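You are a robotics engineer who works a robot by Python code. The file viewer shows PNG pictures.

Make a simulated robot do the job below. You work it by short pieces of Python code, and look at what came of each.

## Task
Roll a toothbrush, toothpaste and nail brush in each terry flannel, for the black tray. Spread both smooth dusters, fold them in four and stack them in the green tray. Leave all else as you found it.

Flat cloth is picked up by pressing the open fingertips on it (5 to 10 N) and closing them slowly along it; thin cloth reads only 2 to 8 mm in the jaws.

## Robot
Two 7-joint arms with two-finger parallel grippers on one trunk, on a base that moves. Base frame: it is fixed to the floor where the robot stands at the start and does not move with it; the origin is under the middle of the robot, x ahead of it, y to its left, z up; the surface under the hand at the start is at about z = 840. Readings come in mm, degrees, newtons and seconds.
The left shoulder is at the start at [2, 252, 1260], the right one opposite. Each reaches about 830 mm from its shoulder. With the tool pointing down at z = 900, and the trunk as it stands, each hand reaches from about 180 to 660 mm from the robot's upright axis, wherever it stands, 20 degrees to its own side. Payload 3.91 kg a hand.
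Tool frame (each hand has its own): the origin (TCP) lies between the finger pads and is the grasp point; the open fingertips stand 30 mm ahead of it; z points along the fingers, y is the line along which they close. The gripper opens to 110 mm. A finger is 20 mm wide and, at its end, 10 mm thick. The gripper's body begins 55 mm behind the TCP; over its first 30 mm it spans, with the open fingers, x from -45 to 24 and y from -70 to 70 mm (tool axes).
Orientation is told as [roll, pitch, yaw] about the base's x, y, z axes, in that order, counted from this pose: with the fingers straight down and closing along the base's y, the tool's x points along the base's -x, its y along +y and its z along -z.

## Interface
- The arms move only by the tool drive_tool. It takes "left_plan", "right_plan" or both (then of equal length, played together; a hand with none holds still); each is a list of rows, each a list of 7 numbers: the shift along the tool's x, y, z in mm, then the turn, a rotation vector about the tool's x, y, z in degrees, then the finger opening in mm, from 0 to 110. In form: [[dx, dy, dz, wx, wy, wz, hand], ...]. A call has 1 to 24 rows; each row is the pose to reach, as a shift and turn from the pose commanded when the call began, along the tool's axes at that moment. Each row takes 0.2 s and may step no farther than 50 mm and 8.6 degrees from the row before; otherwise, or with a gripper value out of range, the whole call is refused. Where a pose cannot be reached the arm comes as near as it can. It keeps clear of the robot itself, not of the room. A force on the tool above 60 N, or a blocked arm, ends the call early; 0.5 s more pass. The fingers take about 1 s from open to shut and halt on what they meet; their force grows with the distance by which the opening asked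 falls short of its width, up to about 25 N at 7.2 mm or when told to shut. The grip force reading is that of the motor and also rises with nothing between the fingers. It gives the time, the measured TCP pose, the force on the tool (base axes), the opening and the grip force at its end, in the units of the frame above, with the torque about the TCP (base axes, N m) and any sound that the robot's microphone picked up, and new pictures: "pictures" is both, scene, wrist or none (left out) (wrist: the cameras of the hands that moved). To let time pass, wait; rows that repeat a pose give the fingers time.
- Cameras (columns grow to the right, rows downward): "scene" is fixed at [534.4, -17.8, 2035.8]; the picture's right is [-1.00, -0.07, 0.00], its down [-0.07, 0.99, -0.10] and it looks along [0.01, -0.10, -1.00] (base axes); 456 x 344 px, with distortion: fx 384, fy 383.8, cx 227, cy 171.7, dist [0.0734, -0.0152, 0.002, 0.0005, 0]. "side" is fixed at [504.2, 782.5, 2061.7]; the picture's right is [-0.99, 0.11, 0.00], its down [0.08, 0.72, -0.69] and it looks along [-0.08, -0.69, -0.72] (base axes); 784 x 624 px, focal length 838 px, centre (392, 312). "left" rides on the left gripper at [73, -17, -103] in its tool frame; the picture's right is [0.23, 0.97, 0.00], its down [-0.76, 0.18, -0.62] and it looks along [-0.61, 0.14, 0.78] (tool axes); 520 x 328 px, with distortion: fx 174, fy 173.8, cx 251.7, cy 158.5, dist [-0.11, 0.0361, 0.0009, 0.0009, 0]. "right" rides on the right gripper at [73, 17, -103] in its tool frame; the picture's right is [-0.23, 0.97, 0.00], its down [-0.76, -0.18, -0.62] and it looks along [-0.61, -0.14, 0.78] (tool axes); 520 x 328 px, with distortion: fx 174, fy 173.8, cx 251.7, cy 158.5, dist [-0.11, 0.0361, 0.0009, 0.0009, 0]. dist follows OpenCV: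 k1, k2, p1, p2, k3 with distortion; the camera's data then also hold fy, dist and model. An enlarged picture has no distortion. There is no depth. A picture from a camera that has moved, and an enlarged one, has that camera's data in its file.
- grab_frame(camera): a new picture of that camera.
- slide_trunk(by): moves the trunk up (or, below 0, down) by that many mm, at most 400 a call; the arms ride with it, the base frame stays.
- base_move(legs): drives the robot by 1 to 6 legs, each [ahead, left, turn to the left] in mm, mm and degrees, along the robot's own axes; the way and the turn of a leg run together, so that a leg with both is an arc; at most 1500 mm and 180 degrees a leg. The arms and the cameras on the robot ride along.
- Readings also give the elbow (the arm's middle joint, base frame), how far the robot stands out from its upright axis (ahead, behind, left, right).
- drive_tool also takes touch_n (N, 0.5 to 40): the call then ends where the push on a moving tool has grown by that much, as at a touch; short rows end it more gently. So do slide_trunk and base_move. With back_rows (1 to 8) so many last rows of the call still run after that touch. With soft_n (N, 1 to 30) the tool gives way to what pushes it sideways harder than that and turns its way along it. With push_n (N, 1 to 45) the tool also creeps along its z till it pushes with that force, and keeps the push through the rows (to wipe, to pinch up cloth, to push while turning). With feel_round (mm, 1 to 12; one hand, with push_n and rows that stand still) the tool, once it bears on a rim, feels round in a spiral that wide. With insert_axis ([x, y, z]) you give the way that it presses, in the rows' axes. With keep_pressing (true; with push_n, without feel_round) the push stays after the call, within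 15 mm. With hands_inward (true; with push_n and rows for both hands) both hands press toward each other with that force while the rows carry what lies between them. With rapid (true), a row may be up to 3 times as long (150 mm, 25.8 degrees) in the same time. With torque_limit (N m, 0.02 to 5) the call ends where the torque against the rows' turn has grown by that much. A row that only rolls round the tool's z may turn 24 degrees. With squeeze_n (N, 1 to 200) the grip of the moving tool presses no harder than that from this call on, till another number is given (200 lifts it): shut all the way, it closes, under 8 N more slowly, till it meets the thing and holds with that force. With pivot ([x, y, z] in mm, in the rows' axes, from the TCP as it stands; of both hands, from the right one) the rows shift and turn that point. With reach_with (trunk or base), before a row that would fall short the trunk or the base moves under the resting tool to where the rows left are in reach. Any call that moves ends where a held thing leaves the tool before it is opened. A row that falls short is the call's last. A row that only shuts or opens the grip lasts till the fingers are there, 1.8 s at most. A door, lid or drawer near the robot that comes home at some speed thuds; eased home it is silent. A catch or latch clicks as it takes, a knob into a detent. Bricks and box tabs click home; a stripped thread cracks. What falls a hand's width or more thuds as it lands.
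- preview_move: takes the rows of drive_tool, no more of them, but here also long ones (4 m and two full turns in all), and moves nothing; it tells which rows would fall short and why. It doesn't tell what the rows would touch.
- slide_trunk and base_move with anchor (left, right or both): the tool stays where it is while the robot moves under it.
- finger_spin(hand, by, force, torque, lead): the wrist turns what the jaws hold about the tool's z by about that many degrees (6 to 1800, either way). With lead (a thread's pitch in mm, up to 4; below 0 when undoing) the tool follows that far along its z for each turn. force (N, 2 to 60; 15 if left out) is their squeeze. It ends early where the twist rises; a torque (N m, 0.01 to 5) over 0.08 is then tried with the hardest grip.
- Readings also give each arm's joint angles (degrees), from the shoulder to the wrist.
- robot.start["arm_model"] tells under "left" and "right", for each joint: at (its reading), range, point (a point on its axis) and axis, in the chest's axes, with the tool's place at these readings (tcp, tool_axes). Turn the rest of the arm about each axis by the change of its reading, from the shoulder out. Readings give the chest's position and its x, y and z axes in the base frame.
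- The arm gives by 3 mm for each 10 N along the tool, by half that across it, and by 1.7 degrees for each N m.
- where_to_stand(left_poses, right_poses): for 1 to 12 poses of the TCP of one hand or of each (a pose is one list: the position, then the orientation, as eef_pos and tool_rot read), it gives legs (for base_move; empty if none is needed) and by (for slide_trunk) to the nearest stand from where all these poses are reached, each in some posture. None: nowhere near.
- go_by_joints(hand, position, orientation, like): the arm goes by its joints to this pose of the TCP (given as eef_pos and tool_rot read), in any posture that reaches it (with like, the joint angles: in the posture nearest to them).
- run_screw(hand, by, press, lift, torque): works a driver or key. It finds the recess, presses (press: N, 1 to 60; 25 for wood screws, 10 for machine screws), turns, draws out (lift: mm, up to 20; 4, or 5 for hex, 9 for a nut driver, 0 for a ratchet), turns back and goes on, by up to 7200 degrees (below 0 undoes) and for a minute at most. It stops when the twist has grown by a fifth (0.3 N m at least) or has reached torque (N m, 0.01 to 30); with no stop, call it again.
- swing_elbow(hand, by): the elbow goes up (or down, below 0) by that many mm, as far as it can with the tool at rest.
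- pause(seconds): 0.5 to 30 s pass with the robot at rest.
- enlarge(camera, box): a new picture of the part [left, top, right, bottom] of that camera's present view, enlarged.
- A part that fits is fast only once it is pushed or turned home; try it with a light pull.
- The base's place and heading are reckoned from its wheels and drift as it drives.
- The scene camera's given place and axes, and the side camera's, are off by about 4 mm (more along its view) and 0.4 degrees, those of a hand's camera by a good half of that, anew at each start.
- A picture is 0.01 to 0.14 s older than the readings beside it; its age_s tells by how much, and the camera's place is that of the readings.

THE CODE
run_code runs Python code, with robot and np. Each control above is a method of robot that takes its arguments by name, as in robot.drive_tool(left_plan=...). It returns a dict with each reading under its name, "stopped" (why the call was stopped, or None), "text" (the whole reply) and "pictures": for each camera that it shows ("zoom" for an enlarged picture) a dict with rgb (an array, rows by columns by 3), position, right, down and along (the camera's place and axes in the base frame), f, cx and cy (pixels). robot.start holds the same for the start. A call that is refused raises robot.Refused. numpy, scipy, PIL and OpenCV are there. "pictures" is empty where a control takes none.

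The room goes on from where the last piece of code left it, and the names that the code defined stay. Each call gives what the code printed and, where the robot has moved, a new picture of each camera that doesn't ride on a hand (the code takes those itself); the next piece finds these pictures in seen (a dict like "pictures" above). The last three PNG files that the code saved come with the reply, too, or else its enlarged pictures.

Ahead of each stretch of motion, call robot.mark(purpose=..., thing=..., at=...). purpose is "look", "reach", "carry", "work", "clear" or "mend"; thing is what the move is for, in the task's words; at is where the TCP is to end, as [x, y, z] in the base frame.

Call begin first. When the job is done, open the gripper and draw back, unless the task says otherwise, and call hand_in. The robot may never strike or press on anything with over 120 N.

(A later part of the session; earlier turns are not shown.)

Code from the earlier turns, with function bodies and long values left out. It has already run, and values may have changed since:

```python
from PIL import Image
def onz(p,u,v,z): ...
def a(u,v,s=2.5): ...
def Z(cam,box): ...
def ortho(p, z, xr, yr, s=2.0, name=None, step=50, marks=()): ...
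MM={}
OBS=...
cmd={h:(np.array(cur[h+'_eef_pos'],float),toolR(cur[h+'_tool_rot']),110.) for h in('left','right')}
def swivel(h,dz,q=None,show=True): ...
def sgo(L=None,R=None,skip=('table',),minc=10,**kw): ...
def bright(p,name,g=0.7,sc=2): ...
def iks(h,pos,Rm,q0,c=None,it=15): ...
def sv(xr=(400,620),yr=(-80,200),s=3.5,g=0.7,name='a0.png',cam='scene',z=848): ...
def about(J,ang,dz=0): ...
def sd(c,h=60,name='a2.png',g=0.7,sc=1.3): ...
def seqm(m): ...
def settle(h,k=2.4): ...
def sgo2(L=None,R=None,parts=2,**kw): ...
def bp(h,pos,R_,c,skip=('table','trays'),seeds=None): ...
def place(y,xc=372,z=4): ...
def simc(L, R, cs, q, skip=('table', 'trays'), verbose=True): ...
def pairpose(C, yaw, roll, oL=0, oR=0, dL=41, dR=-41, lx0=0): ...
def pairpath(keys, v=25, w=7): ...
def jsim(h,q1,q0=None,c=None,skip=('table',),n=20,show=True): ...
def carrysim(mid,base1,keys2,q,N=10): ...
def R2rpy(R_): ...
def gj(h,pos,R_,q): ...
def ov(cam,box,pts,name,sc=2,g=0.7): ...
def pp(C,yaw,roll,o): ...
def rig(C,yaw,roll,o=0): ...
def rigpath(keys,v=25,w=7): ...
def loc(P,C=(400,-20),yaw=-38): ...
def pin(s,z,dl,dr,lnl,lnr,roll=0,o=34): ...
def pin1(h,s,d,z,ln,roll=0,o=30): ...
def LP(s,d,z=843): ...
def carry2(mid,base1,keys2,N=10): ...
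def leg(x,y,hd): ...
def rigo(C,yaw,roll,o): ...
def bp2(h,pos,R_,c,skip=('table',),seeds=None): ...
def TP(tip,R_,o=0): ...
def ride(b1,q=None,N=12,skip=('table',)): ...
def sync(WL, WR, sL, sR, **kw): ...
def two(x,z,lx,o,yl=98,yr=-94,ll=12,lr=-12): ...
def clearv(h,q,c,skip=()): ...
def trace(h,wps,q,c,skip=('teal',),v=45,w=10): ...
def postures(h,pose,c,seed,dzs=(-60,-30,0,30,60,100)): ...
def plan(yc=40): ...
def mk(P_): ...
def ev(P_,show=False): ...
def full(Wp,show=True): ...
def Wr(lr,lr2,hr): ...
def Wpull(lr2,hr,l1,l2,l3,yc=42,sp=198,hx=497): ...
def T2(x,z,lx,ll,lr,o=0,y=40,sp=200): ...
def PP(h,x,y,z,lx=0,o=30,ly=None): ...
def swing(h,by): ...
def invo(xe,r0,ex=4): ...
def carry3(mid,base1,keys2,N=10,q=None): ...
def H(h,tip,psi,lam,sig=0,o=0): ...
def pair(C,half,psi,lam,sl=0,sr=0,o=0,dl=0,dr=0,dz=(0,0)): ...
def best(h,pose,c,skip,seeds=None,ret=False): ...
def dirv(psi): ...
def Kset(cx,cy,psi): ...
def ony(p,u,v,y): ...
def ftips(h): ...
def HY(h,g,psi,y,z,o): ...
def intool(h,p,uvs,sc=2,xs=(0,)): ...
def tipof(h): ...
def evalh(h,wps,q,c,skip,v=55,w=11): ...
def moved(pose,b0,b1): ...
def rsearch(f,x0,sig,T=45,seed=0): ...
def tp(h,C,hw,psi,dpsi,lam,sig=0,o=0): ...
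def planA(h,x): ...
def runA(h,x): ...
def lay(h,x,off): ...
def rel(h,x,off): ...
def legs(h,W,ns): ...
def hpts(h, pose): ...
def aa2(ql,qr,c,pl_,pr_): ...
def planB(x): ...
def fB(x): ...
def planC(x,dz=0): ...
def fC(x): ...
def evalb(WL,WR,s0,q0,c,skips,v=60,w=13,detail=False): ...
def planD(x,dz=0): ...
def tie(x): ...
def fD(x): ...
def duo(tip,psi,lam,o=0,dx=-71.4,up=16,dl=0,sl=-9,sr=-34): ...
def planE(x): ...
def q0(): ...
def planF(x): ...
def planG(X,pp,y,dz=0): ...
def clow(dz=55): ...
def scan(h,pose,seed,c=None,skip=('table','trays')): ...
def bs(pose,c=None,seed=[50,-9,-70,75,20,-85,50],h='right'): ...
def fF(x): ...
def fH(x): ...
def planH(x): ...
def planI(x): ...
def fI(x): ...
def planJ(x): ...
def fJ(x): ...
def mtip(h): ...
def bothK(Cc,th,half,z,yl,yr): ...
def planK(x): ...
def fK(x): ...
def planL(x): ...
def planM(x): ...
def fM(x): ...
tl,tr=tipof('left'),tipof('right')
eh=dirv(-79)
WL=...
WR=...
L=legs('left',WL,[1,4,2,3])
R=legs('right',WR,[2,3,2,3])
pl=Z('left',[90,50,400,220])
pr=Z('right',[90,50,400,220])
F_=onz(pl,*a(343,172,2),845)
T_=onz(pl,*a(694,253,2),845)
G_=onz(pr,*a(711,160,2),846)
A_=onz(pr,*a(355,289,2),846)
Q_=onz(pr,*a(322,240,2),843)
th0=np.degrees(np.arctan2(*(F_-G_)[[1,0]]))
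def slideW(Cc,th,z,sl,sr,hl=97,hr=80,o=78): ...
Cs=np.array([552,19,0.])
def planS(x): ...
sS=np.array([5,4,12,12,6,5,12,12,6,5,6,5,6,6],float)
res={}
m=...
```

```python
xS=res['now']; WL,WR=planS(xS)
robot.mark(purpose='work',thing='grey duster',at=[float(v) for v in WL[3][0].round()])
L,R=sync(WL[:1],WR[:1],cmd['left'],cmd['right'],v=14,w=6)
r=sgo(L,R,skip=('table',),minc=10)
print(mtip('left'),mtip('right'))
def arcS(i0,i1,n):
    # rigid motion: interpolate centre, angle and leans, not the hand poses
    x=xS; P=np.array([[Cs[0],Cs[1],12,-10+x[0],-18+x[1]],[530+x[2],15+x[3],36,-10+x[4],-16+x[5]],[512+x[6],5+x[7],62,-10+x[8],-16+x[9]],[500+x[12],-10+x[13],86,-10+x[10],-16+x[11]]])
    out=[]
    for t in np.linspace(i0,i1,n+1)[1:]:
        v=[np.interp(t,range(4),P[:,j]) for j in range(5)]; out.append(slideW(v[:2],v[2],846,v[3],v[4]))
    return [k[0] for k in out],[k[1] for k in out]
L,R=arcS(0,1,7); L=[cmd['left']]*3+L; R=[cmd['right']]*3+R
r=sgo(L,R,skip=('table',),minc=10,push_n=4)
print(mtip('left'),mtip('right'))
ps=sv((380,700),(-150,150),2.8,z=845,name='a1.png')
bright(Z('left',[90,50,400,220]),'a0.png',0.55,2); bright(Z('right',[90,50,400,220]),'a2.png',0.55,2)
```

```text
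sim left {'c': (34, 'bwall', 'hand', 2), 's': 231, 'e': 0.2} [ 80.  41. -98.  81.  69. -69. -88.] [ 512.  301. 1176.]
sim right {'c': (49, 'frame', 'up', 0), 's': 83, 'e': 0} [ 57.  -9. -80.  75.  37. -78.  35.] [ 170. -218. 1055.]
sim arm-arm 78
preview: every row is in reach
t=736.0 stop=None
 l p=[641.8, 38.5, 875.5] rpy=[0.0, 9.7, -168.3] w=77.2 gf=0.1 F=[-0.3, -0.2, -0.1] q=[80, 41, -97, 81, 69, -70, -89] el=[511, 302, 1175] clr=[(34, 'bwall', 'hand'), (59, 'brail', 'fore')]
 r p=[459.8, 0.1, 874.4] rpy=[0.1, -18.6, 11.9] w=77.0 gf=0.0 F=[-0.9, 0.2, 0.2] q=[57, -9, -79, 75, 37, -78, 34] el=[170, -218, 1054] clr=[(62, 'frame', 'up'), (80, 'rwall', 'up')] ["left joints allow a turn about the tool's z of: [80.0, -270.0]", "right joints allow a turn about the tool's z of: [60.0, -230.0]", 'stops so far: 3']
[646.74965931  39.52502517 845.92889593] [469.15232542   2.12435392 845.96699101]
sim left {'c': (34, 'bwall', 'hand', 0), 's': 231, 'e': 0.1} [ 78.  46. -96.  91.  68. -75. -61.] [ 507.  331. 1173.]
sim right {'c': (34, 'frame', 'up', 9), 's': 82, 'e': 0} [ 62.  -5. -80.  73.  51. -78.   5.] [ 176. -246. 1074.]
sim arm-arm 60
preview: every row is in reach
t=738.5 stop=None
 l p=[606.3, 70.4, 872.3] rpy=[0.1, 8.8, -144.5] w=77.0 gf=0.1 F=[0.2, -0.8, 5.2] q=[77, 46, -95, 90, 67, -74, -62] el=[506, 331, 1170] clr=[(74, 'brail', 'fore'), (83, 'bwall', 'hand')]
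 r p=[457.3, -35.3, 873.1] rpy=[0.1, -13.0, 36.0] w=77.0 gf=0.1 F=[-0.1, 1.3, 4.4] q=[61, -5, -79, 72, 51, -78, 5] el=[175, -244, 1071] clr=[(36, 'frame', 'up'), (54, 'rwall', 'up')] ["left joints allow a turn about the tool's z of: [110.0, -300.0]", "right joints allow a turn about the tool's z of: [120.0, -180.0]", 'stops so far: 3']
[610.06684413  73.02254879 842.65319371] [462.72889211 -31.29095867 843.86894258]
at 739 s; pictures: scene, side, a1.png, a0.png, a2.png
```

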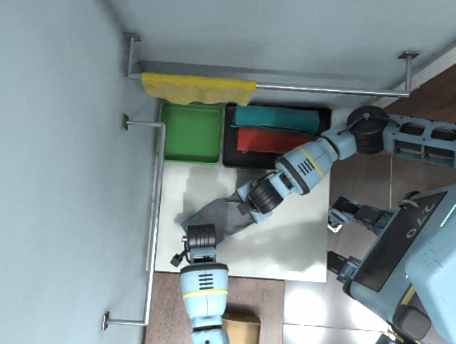

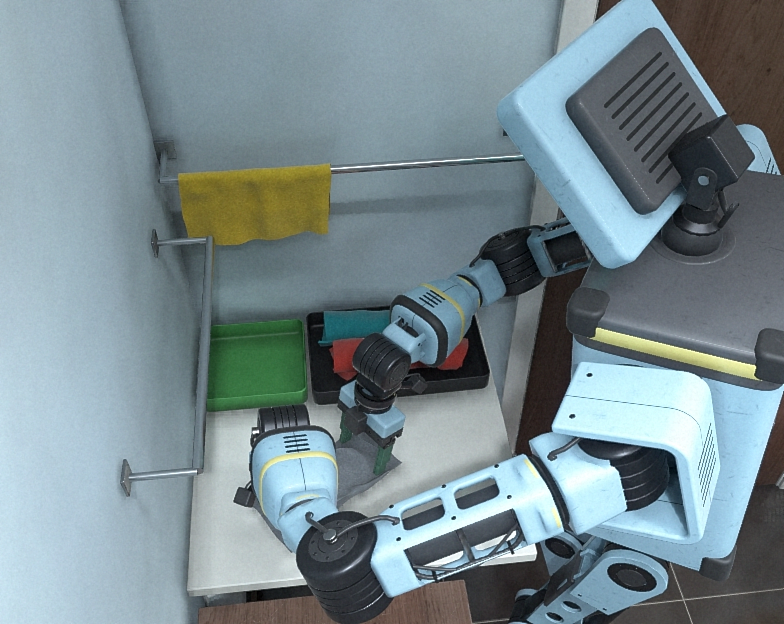

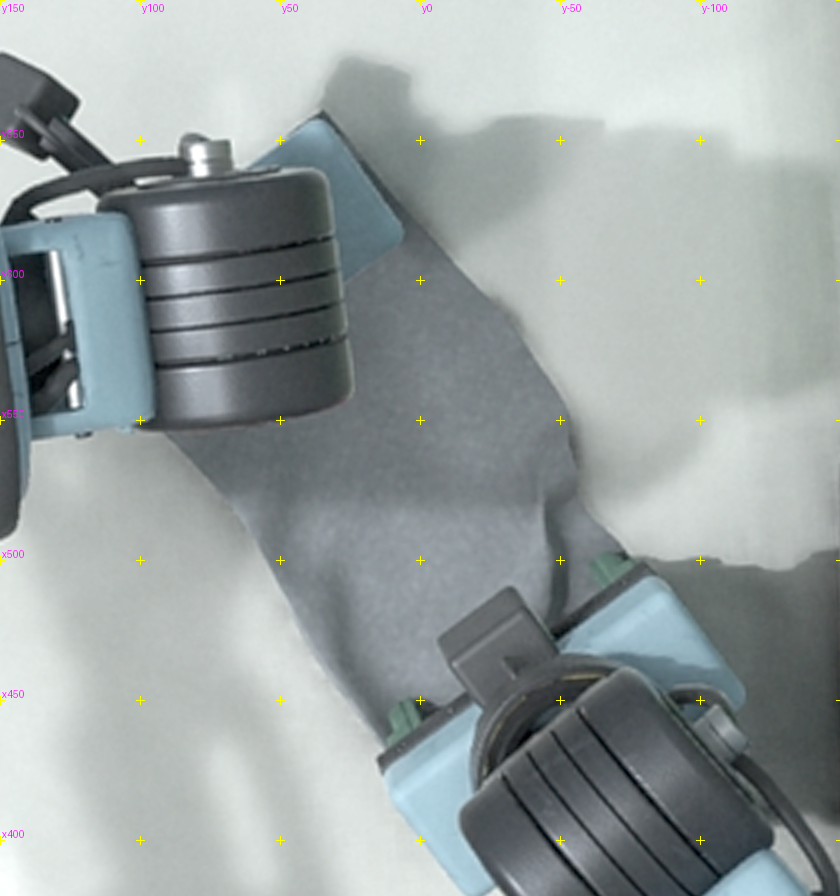

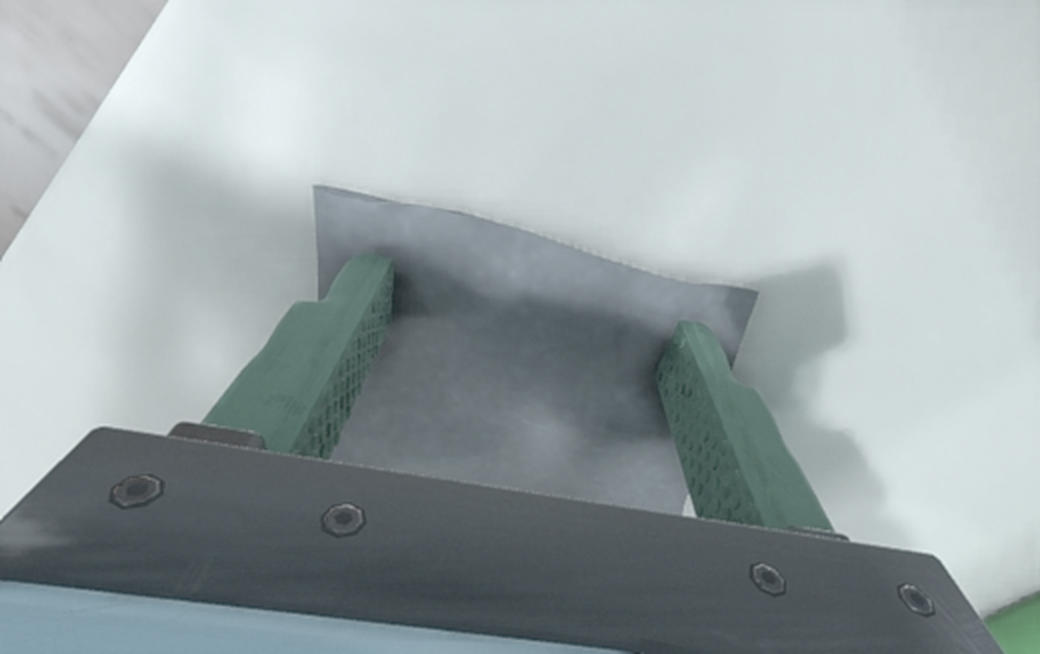

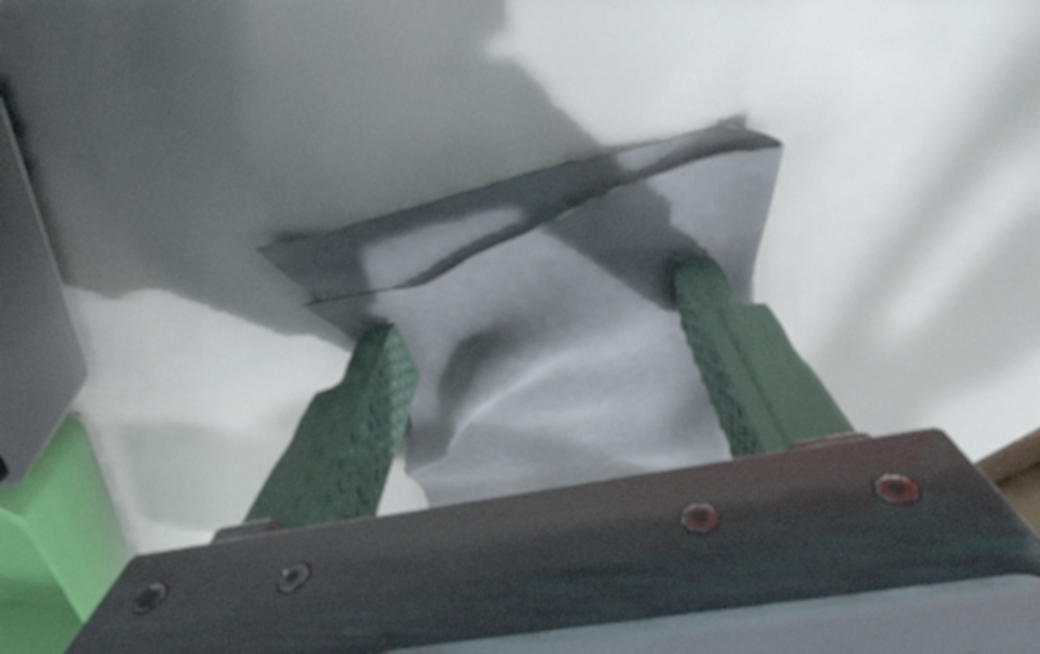

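```python
L,R=arcS(1,3,14)
# keep the present pressing height
zl,zr=mtip('left')[2]-846,mtip('right')[2]-846.5
L=[(p+[0,0,zl],R_,o) for p,R_,o in L]; R=[(p+[0,0,zr],R_,o) for p,R_,o in R]
r=sgo(L,R,skip=('table',),minc=10,push_n=4)
print(mtip('left'),mtip('right'))
ps=sv((380,660),(-160,160),2.8,z=845,name='a1.png')
pl=Z('left',[90,50,400,220]); pr=Z('right',[90,50,400,220]); bright(pl,'a0.png',0.55,2); bright(pr,'a2.png',0.55,2)
```

```text
sim left {'c': (77, 'brail', 'fore', 0), 's': 235, 'e': 0.1} [ 71.  49. -91. 106.  67. -83.  -1.] [ 496.  352. 1152.]
sim right {'c': (31, 'frame', 'up', 2), 's': 101, 'e': 0.1} [ 68.  -8. -77.  49.  72. -77. -66.] [ 198. -242. 1109.]
sim arm-arm 55
preview: every row is in reach
t=741.7 stop=None
 l p=[508.0, 81.9, 871.9] rpy=[0.2, 7.6, -93.7] w=77.2 gf=0.1 F=[1.3, 0.0, 5.2] q=[69, 49, -90, 106, 66, -83, -1] el=[494, 353, 1147] clr=[(120, 'brail', 'fore'), (154, 'box', 'hand')]
 r p=[490.8, -97.5, 872.5] rpy=[-0.2, -14.7, 86.1] w=77.0 gf=0.0 F=[-1.3, 1.5, 7.1] q=[68, -8, -76, 49, 70, -77, -66] el=[198, -240, 1106] clr=[(41, 'frame', 'up'), (51, 'trays', 'hand')] ["left joints allow a turn about the tool's z of: [170.0, -180.0]", "right joints allow a turn about the tool's z of: [240.0, -100.0]", 'stops so far: 3']
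[508.36054401  85.85263961 842.16371496] [491.4222565  -89.91205944 843.4821442 ]
at 742 s; pictures: scene, side, a1.png, a0.png, a2.png
```

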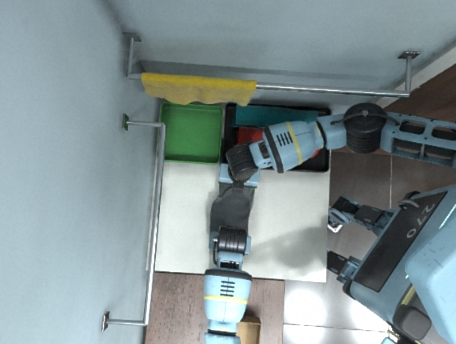

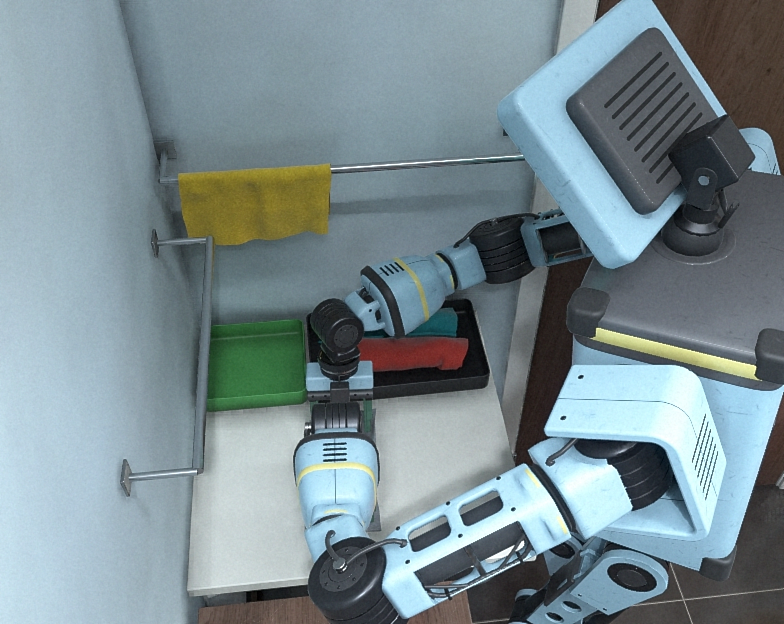

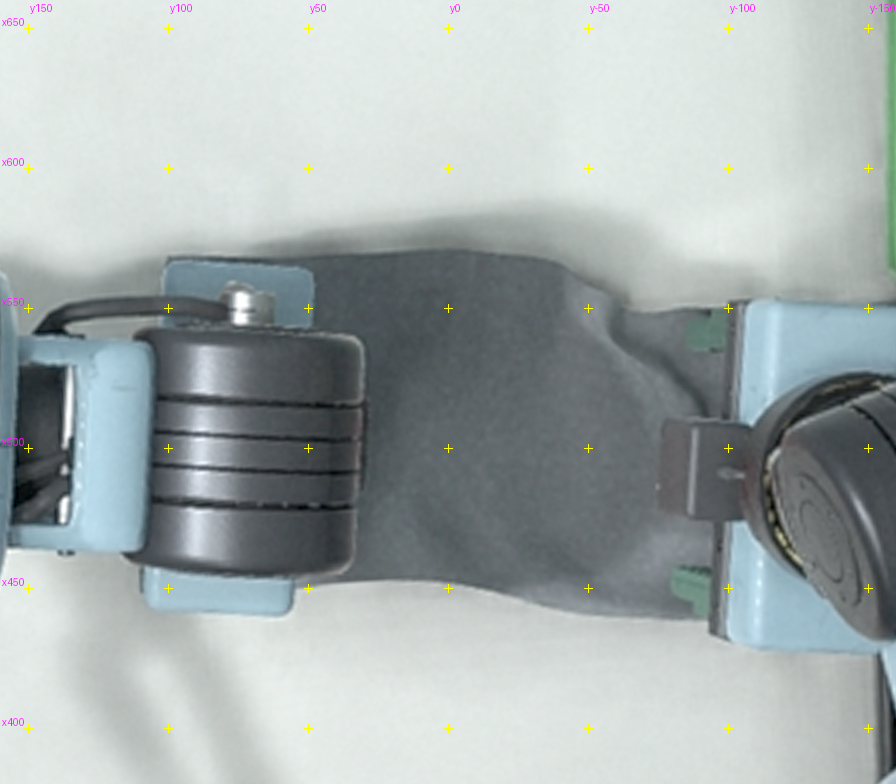

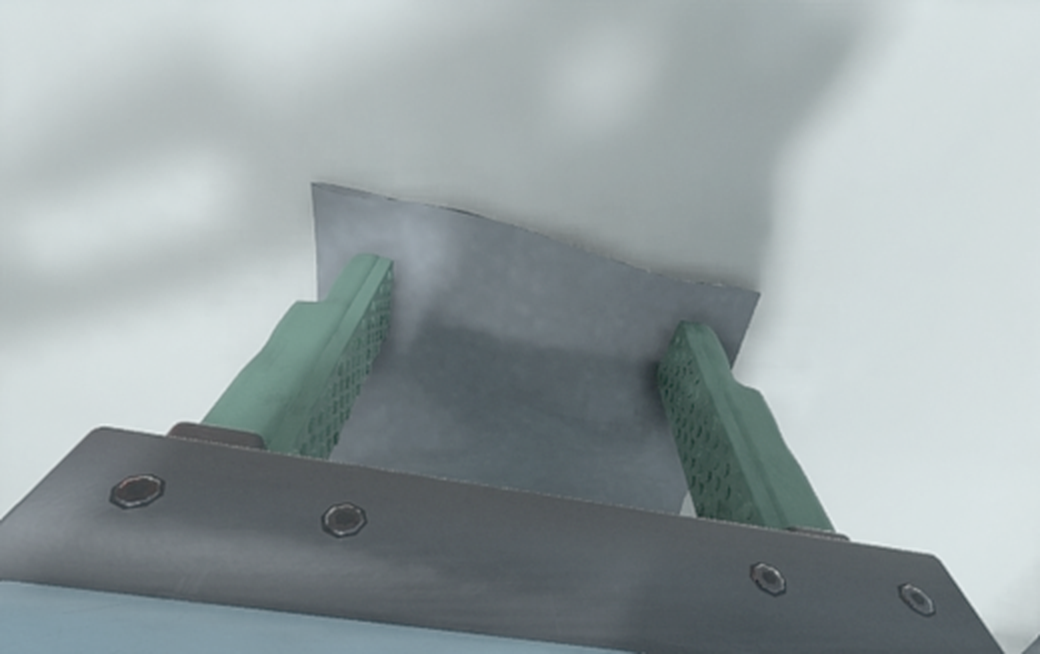

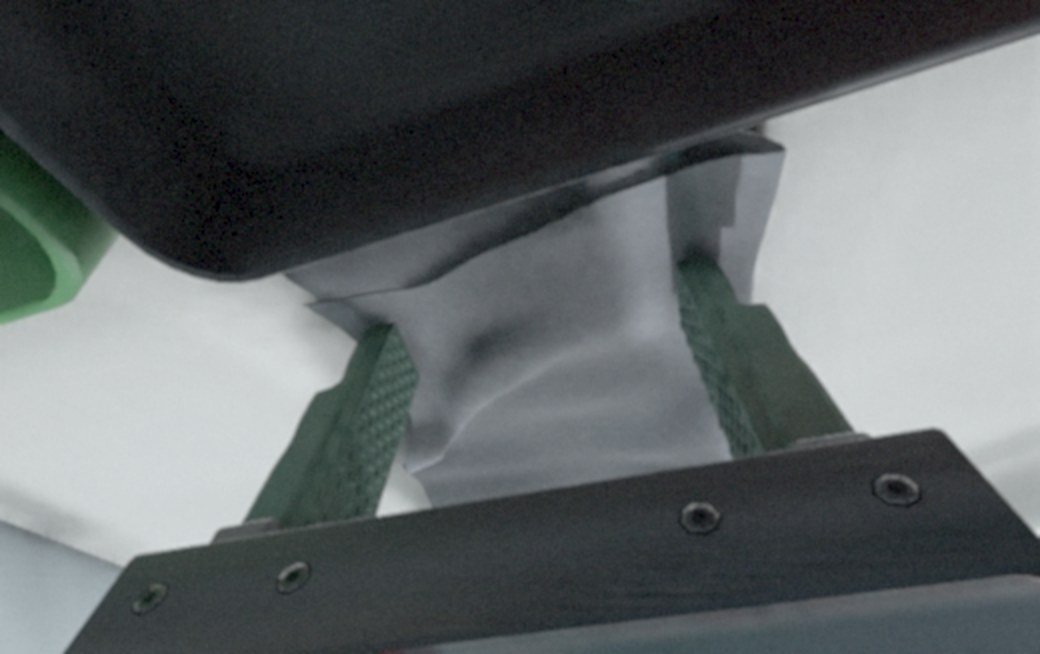

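```python
p=sv((400,760),(-360,180),2.2,name='a0.png',z=846)
p2=robot.grab_frame(camera='side')['pictures']['side']; bright(p2,'a1.png',0.8,1.3)
print(cmd['left'][0],cmd['right'][0],mtip('left'),mtip('right'))
```

```text
[508.   81.9 871.9] [490.8 -97.5 872.5] [508.36054401  85.85263961 842.16371496] [491.4222565  -89.91205944 843.4821442 ]
at 742 s; pictures: a0.png, a1.png
```

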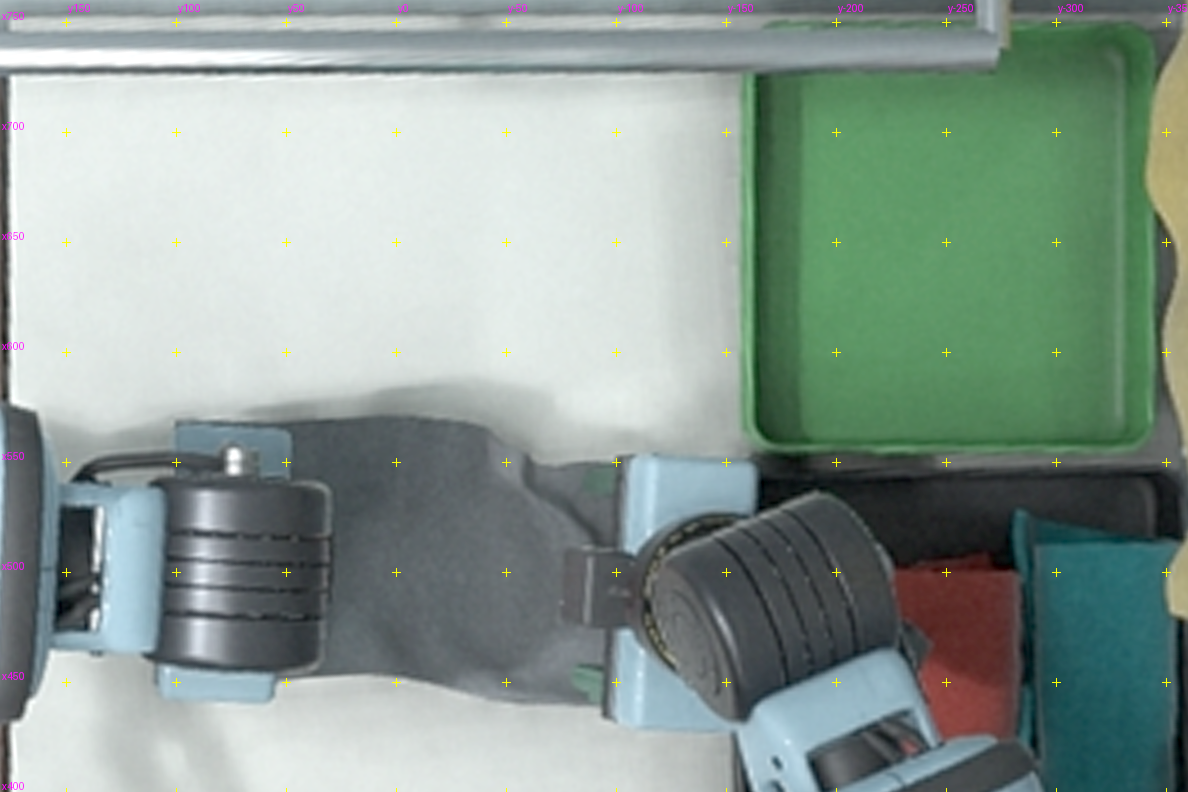

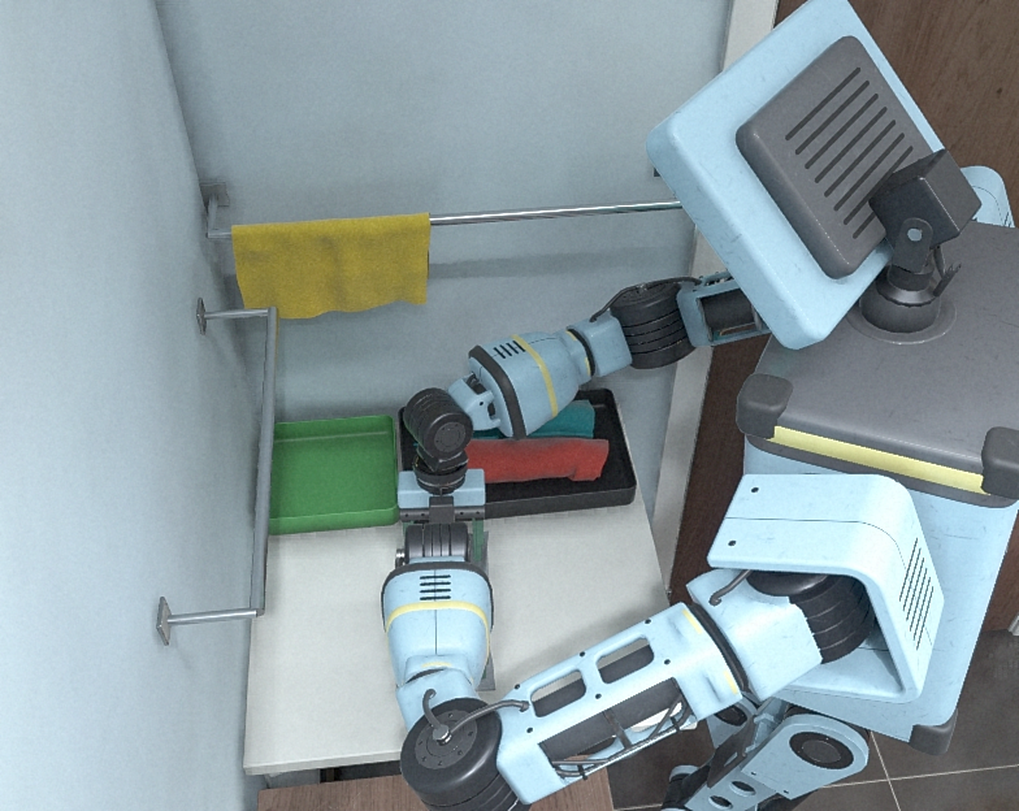

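```python
settle('left');settle('right')
print(tipof('left'),tipof('right'))
cL=clow()
def planH(y,dz=0):
    p2=-94
    WL=[H('left',[508,86,878],-12,0,-8,70),H('left',[545+y[11],45+y[12],905],-60+y[0],y[1],-10+y[2],56),H('left',[531,-13,872],p2,0,-8+y[3],52),H('left',[531,-13,843],p2,0,-8+y[3],52)]
    WR=[H('right',[489,-90,880],-10,0,-17,70),H('right',[455-y[10],-65+y[13],905],-52+y[4],y[5],-22+y[6],56),H('right',[462,-8,874],p2,0,-26+y[7],52),H('right',[462,-8,846],p2,0,-26+y[7],52)]
    K=[duo([531,-25,935],p2+y[8],-18+y[9],dx=-69,up=5,sl=-8+y[3],sr=-26+y[7]),duo([605,-110,968+dz],-94,-40,dx=-69,up=8,sl=-10,sr=-29),duo([660,-215,968+dz],-92,-55,dx=-69,up=8,sl=-10,sr=-30),duo([666,-300,937+dz],-92,-57,dx=-69,up=8,dl=-5,sl=-10,sr=-30),duo([666,-237,855+dz],-92,-42,dx=-69,up=7,sl=-10,sr=-29)]
    return WL+[k[0] for k in K],WR+[k[1] for k in K]
WL,WR=planH(np.zeros(14))
print('top'); o,q=evalb(WL,WR,cmd,q0(),None,('table','trays'),detail=True)
print(OBS.keys())
```

```text
[508.36054401  85.85263961 839.99704829] [491.4222565  -89.91205944 840.52381087]
top
0 (54, 'err') (20, 'frame up') 113 [73, 50, -89, 110, 68, -87, -7] [69, -4, -74, 59, 71, -79, -56] [191, -265, 1111]
1 (54, 'err') (-17, 'frame up') 81 [81, 46, -93, 107, 66, -85, -54] [62, 6, -73, 89, 53, -78, 4] [146, -302, 1074]
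2 (54, 'err') (-2, 'frame up') 30 [80, 38, -97, 100, 65, -76, -84] [52, -7, -77, 86, 23, -85, 52] [151, -220, 1034]
3 (54, 'err') (51, 'j2') 30 [77, 37, -98, 97, 63, -74, -85] [51, -7, -78, 83, 21, -81, 52] [145, -216, 1027]
4 (54, 'err') (9, 'j2') 29 [81, 50, -90, 112, 66, -65, -84] [61, -13, -80, 85, 20, -103, 51] [190, -199, 1077]
5 (51, 'brail wrist') (-17, 'j2') 30 [77, 46, -83, 95, 72, -43, -96] [72, -18, -86, 66, 16, -100, 39] [221, -191, 1132]
6 (27, 'bwall hand') (-10, 'j2') 31 [73, 30, -78, 68, 88, -28, -117] [76, -17, -93, 50, 12, -87, 30] [225, -200, 1146]
7 (21, 'bwall hand') (3, 'j2') 15 [72, 8, -69, 35, 101, -29, -144] [74, -14, -98, 40, 8, -77, 29] [217, -215, 1133]
8 (21, 'bwall hand') (-33, 'j2') 16 [71, 12, -80, 38, 93, -33, -133] [68, -20, -91, 28, 15, -64, 32] [215, -170, 1114]
dict_keys(['rwall', 'bwall', 'table', 'counter', 'box', 'trays', 'rrail', 'rrail_s', 'brail', 'yellow', 'frame'])
at 742 s; pictures: none, as the robot has not moved
```

```python
print(OBS)
def qat(c,poses,qs):
    return {h:iks(h,poses[h][0],poses[h][1],np.array(qs[h],float),c,it=40)[0] for h in poses}
for dz in (55,):
    c=clow(dz)
    for k in range(2,9):
        b=bs(WR[k],c); print(dz,k,b)
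```

```text
{'rwall': ([-900, -900, 0], [900, -356, 2500]), 'bwall': ([754, -900, 0], [900, 1500, 2500]), 'table': ([209, -360, 815], [760, 178, 838]), 'counter': ([325, 188, 0], [760, 1500, 790]), 'box': ([400, 300, 790], [600, 480, 900]), 'trays': ([212, -355, 838], [750, -156, 876]), 'rrail': ([170, -290, 1256], [752, -270, 1276]), 'rrail_s': ([166, -360, 1256], [184, -270, 1276]), 'brail': ([662, -198, 1209], [680, 226, 1228]), 'yellow': ([482, -292, 1140], [720, -255, 1276]), 'frame': ([70, -900, 0], [185, -338, 2500])}
55 2 (45, (40, 'frame', 'up'), 91, [59, -8, -76, 98, 23, -97, 56], [192, -240, 982])
55 3 (46, (48, 'frame', 'up'), 82, [55, -7, -75, 95, 19, -94, 54], [177, -232, 964])
55 4 (6, (52, 'frame', 'up'), 93, [89, -14, -93, 95, 47, -103, 72], [267, -244, 1125])
55 5 (-9, (58, 'rrail', 'up'), 89, [92, -17, -93, 79, 35, -108, 50], [273, -231, 1139])
55 6 (21, (41, 'rwall', 'up'), 109, [88, -12, -93, 69, 18, -100, 32], [262, -257, 1117])
55 7 (38, (35, 'frame', 'up'), 102, [65, -9, -64, 65, -24, -90, 6], [213, -249, 1011])
55 8 (39, (35, 'rwall', 'up'), 116, [78, -9, -91, 60, 17, -84, 36], [241, -263, 1066])
at 742 s; pictures: none, as the robot has not moved
```

```python
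print(MM['right'][4]); print(MM['left'][4])
for k in range(2,9):
    b=bs(WR[k],None); print(k,b)
for dz in (30,80):
    c=clow(dz)
    for k in range(2,9):
        b=bs(WR[k],c); print(dz,k,b)
```

```text
[[ -66.  170.]
 [ -23.  147.]
 [-147.  147.]
 [   2.  144.]
 [-164.  164.]
 [-115.  115.]
 [-172.  172.]]
[[ -66.  170.]
 [ -23.  147.]
 [-147.  147.]
 [   2.  144.]
 [-164.  164.]
 [-115.  115.]
 [-172.  172.]]
2 (55, (50, 'frame', 'up'), 86, [56, -6, -81, 86, 26, -84, 56], [160, -230, 1048])
3 (54, (54, 'frame', 'up'), 82, [54, -6, -82, 83, 25, -80, 56], [154, -226, 1040])
4 (15, (65, 'frame', 'up'), 100, [72, -13, -90, 85, 34, -98, 61], [212, -218, 1123])
5 (-16, (59, 'rrail_s', 'up'), 97, [77, -18, -92, 66, 25, -99, 44], [228, -196, 1154])
6 (-10, (59, 'rrail_s', 'up'), 98, [77, -17, -94, 50, 13, -87, 30], [226, -200, 1149])
7 (10, (69, 'rrail_s', 'up'), 98, [72, -13, -91, 40, 2, -77, 26], [213, -214, 1123])
8 (-33, (95, 'rrail_s', 'up'), 82, [69, -21, -94, 28, 18, -64, 33], [216, -170, 1116])
30 2 (50, (46, 'frame', 'up'), 87, [57, -7, -77, 93, 24, -92, 55], [174, -234, 1007])
30 3 (52, (47, 'frame', 'up'), 84, [55, -6, -78, 90, 22, -88, 55], [166, -233, 999])
30 4 (11, (59, 'rrail', 'up'), 110, [83, -13, -93, 91, 43, -100, 68], [245, -236, 1130])
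30 5 (-10, (60, 'rrail', 'up'), 104, [84, -17, -92, 74, 29, -104, 46], [251, -217, 1140])
30 6 (10, (56, 'rrail', 'up'), 110, [84, -13, -95, 61, 17, -94, 32], [246, -235, 1135])
30 7 (40, (36, 'frame', 'up'), 108, [70, -8, -78, 56, -10, -87, 18], [215, -249, 1070])
30 8 (17, (57, 'frame', 'up'), 104, [74, -12, -92, 49, 17, -77, 35], [229, -232, 1087])
80 2 (40, (35, 'frame', 'up'), 99, [64, -8, -76, 102, 26, -102, 60], [217, -250, 966])
80 3 (42, (37, 'frame', 'up'), 92, [60, -8, -76, 100, 21, -99, 57], [201, -244, 947])
80 4 (0, (47, 'rwall', 'up'), 55, [96, -15, -92, 98, 52, -105, 75], [288, -251, 1120])
80 5 (-10, (55, 'rwall', 'up'), 70, [99, -17, -94, 83, 41, -110, 54], [292, -243, 1140])
80 6 (28, (23, 'rwall', 'up'), 101, [92, -10, -91, 75, 19, -106, 31], [277, -275, 1100])
80 7 (37, (33, 'frame', 'up'), 102, [64, -9, -59, 73, -29, -95, 0], [220, -254, 972])
80 8 (38, (33, 'frame', 'up'), 107, [69, -9, -70, 69, -3, -92, 21], [231, -259, 988])
at 742 s; pictures: none, as the robot has not moved
```

```python
def planH(y,dz=0,yT=-303,yE=-240,xl=662):
    p2=-94
    WL=[H('left',[508,86,880],-14,0,-8,70),H('left',[545+y[11],45+y[12],905],-60+y[0],y[1],-10+y[2],56),H('left',[531,-13,872],p2,0,-8+y[3],52),H('left',[531,-13,843],p2,0,-8+y[3],52)]
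    WR=[H('right',[487,-86,880],-10,0,-17,70),H('right',[470-y[10],-45+y[13],905],-52+y[4],y[5],-22+y[6],56),H('right',[462,-8,874],p2,0,-26+y[7],52),H('right',[462,-8,846],p2,0,-26+y[7],52)]
    K=[duo([531+y[14],-25,940],p2+y[8],-5+y[9],dx=-69,up=4,sl=-8+y[3],sr=-26+y[7]),
       duo([580+y[15],-125,975+dz],-94+y[16],-18+y[17],dx=-69,up=6,sl=-10+y[18],sr=-29+y[19]),
       duo([645+y[20],-225,975+dz],-92+y[21],-45+y[22],dx=-69,up=7,sl=-10+y[18],sr=-30+y[19]),
       duo([xl,yT,940+dz],-92,-55+y[23],dx=-69,up=7,dl=y[24],sl=-10+y[18],sr=-30+y[19]),
       duo([xl,yE,857+dz],-92,-42+y[25],dx=-69,up=6,sl=-10+y[18],sr=-29+y[19])]
    return WL+[k[0] for k in K],WR+[k[1] for k in K]
cL=clow(55)
WL,WR=planH(np.zeros(26))
s1={'left':WL[0],'right':WR[0]}
o,q1=evalb(WL[:1],WR[:1],cmd,q0(),None,('table','trays'),detail=True)
qL=qat(cL,s1,q1); print(qL)
o,q=evalb(WL[1:],WR[1:],s1,qL,cL,('table','trays'),detail=True)
```

```text
0 (54, 'err') (21, 'frame up') 109 [74, 50, -89, 111, 68, -87, -9] [69, -4, -74, 60, 71, -79, -55] [190, -265, 1109]
{'left': array([ 81.25287004,  55.62470248, -84.44101844, 123.67651096,
        72.39842784, -94.35583531,  -3.15329741]), 'right': array([ 75.558752  ,   0.5852358 , -71.99829655,  77.19742253,
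        70.41927983, -86.75967999, -42.65617596])}
0 (54, 'err') (-26, 'frame up') 56 [88, 51, -87, 119, 70, -94, -49] [70, 2, -71, 97, 52, -87, 12] [198, -310, 1027]
1 (54, 'err') (-12, 'frame up') 30 [87, 44, -91, 114, 67, -85, -79] [61, -7, -77, 98, 25, -97, 58] [195, -244, 987]
2 (54, 'err') (41, 'frame up') 30 [85, 43, -93, 112, 64, -83, -79] [59, -6, -79, 95, 23, -93, 58] [186, -244, 978]
3 (54, 'err') (28, 'frame up') 30 [92, 46, -86, 118, 73, -87, -79] [79, -7, -81, 101, 41, -101, 67] [241, -271, 1072]
4 (45, 'brail fore') (-7, 'rwall up') 30 [93, 37, -81, 103, 72, -78, -85] [88, -2, -82, 96, 41, -101, 55] [242, -310, 1118]
5 (30, 'brail wrist') (-6, 'rwall up') 31 [84, 33, -74, 85, 69, -48, -93] [95, -5, -95, 78, 32, -97, 40] [254, -299, 1151]
6 (25, 'bwall hand') (-7, 'rwall up') 32 [80, 20, -72, 65, 74, -34, -106] [93, -2, -103, 70, 25, -89, 36] [247, -310, 1137]
7 (25, 'bwall hand') (10, 'rwall up') 31 [77, 25, -77, 68, 70, -39, -104] [84, -8, -101, 62, 27, -82, 42] [248, -273, 1092]
at 742 s; pictures: none, as the robot has not moved
```

```python
def planT(y):
    p2=-94
    WL=[H('left',[508,86,880],-12,0,-8,70),H('left',[535+y[0],70+y[1],905+y[2]],-55+y[3],y[4],-10+y[5],56),H('left',[531,-13,880],p2,0,-8,52)]
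    WR=[H('right',[491,-84,880],-8,0,-15,70),H('right',[490+y[6],-35+y[7],905+y[8]],-45+y[9],y[10],-18+y[11],56),H('right',[462,-8,882],p2,0,-26,52)]
    return WL,WR
def f(y):
    if y[2]<-15 or y[8]<-15: return -1e9
    WL,WR=planT(y); o,q=evalb(WL,WR,cmd,q0(),None,('table','trays'))
    return min(o[:,0].min(),o[1:,1].min(),o[:,2].min()+5,30)+0.2*min(o[1:,1].mean(),40)-0.02*np.abs(y).sum()
yT=rsearch(f,np.zeros(12),[15,15,10,10,8,5,15,15,10,10,8,5],T=50); print(yT.round())
WL,WR=planT(yT); o,qT=evalb(WL,WR,cmd,q0(),None,('table','trays'),detail=True)
```

```text
evals 605 score 36.6
[ 6. -1. -2. -1.  1.  8. -0. 11. -5. -8.  0.  5.]
0 (54, 'err') (31, 'frame up') 99 [73, 50, -89, 110, 69, -87, -7] [70, -6, -75, 57, 70, -80, -57] [197, -255, 1115]
1 (54, 'err') (32, 'frame up') 45 [78, 51, -90, 106, 74, -82, -56] [67, -9, -76, 68, 56, -82, 2] [199, -232, 1105]
2 (54, 'err') (44, 'frame up') 25 [80, 39, -95, 101, 65, -78, -85] [57, -6, -80, 87, 27, -85, 56] [162, -231, 1050]
at 742 s; pictures: none, as the robot has not moved
```

```python
robot.mark(purpose='reach',thing='grey duster',at=[531,-13,873])
L,R=sync(WL,WR,cmd['left'],cmd['right'],v=36,w=7.5)
print(len(L))
r=sgo(L,R,skip=('table','trays'),minc=10,pictures='wrist')
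bright(r['pictures']['left'],'a1.png',0.7,2); bright(r['pictures']['right'],'a2.png',0.7,2)
sd([505,-10,845],130,'a0.png')
```

```text
14
sim left {'c': (73, 'brail', 'fore', 7), 's': 226, 'e': 0} [ 80.  39. -95. 101.  65. -78. -85.] [ 511.  288. 1174.]
sim right {'c': (26, 'frame', 'up', 1), 's': 86, 'e': 0} [ 56.  -6. -79.  87.  26. -85.  55.] [ 161. -230. 1048.]
sim arm-arm -10
preview: every row is in reach
t=745.1 stop=None
 l p=[526.9, -12.5, 909.9] rpy=[0.1, 7.6, 175.8] w=53.2 gf=0.0 F=[-0.1, 0.1, 0.1] q=[79, 39, -94, 101, 65, -78, -85] el=[511, 289, 1171] clr=[(99, 'brail', 'fore'), (124, 'trays', 'hand')]
 r p=[449.2, -7.5, 909.3] rpy=[0.3, -25.7, -4.1] w=51.8 gf=0.0 F=[-0.7, 0.4, 0.0] q=[56, -6, -79, 87, 26, -85, 55] el=[160, -230, 1047] clr=[(50, 'frame', 'up'), (68, 'rwall', 'up')] ["left joints allow a turn about the tool's z of: [90.0, -290.0]", "right joints allow a turn about the tool's z of: [60.0, -160.0]", 'stops so far: 3']
at 745 s; pictures: scene, side, a1.png, a2.png, a0.png
```

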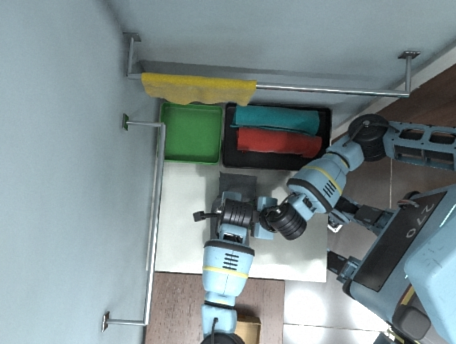

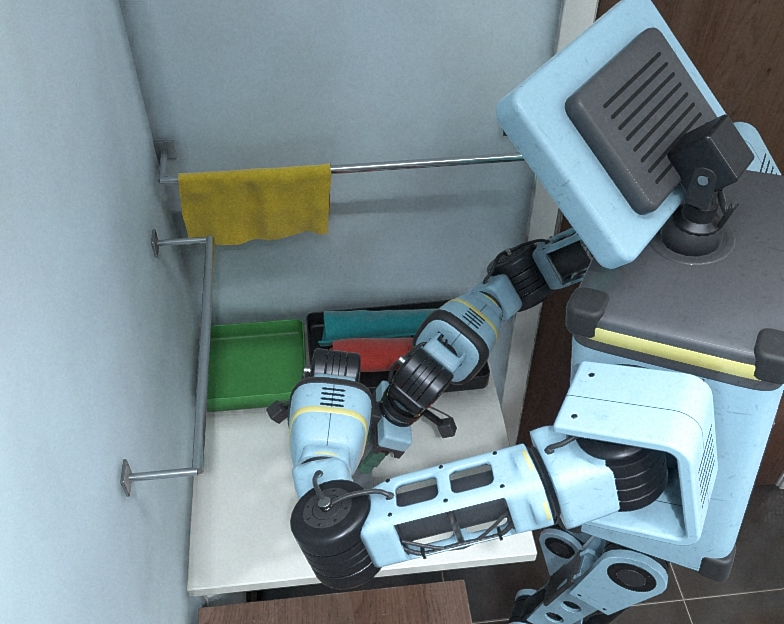

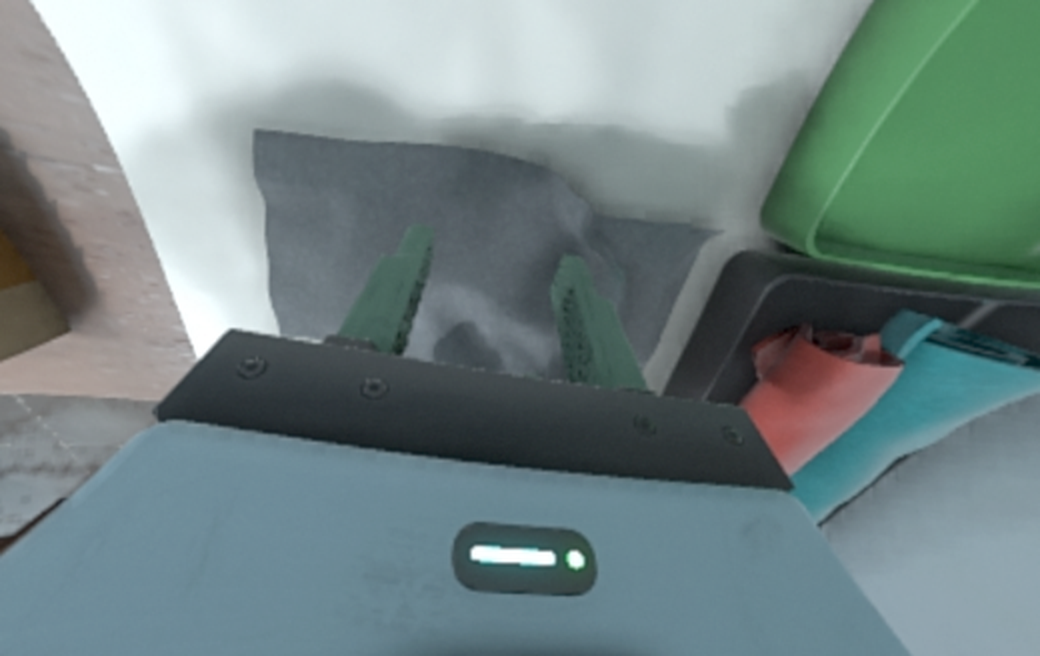

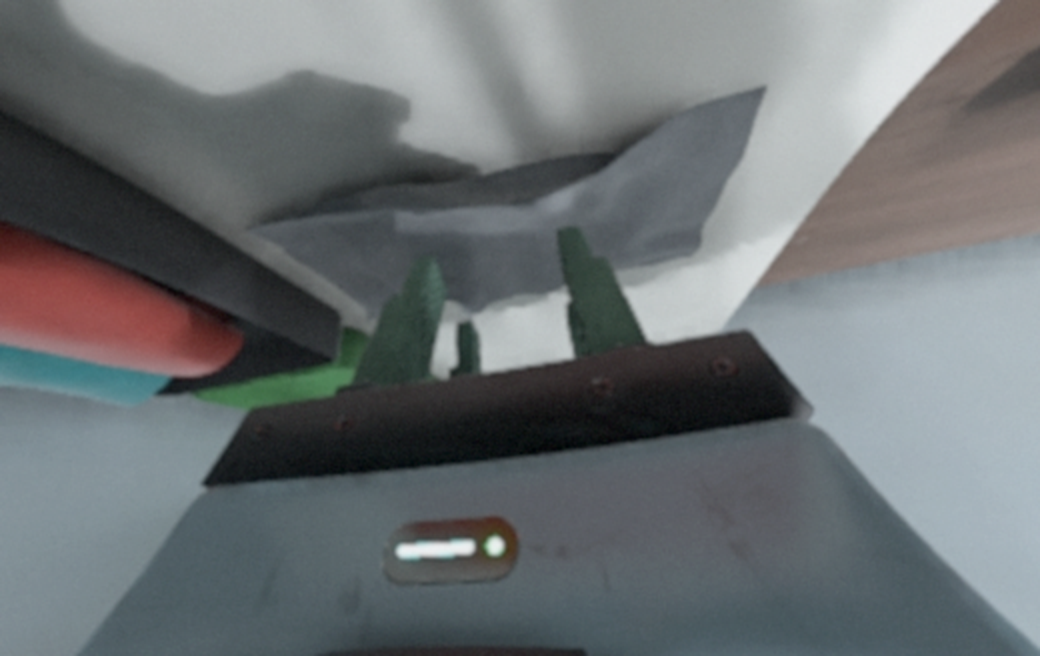

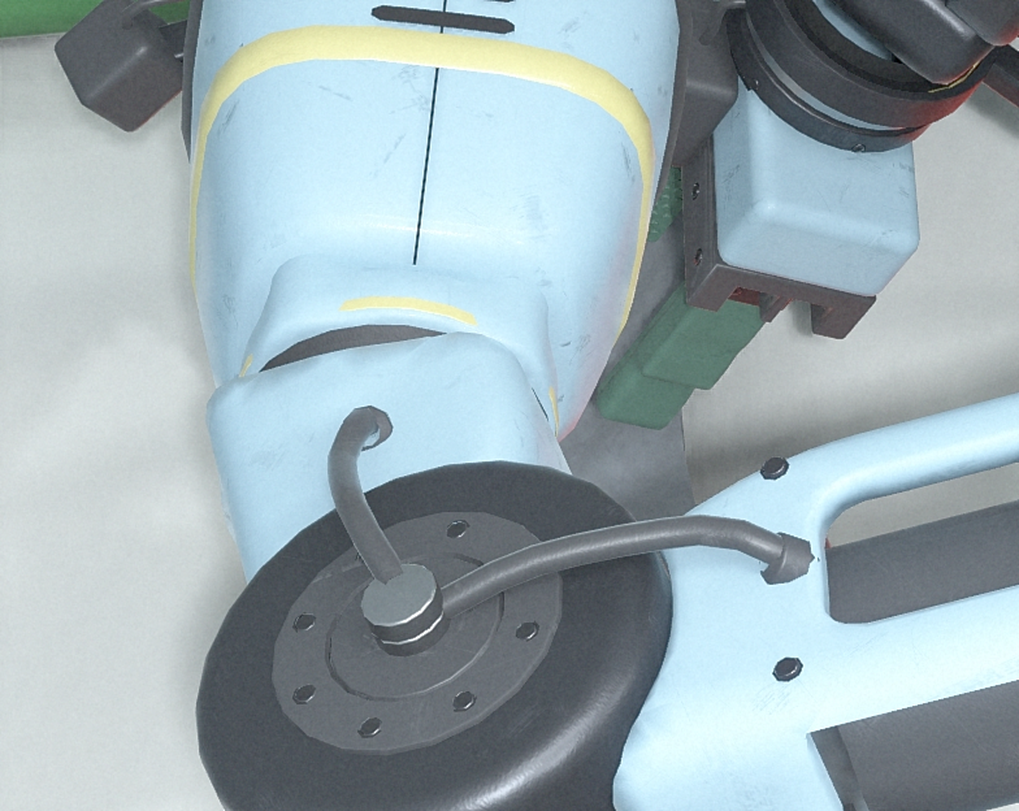

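```python
pl=r['pictures']['left']; pr=r['pictures']['right']
for p,n in((pl,'a1.png'),(pr,'a2.png')):
    ortho(p,841,(400,620),(-170,150),3.2,n,25)
    I=Image.open(n); Image.fromarray((255*(np.array(I)/255.)**0.6).astype(np.uint8)).save(n)
sv((400,620),(-170,150),3.2,name='a0.png',z=841)
```

```text
at 745 s; pictures: a1.png, a2.png, a0.png
```

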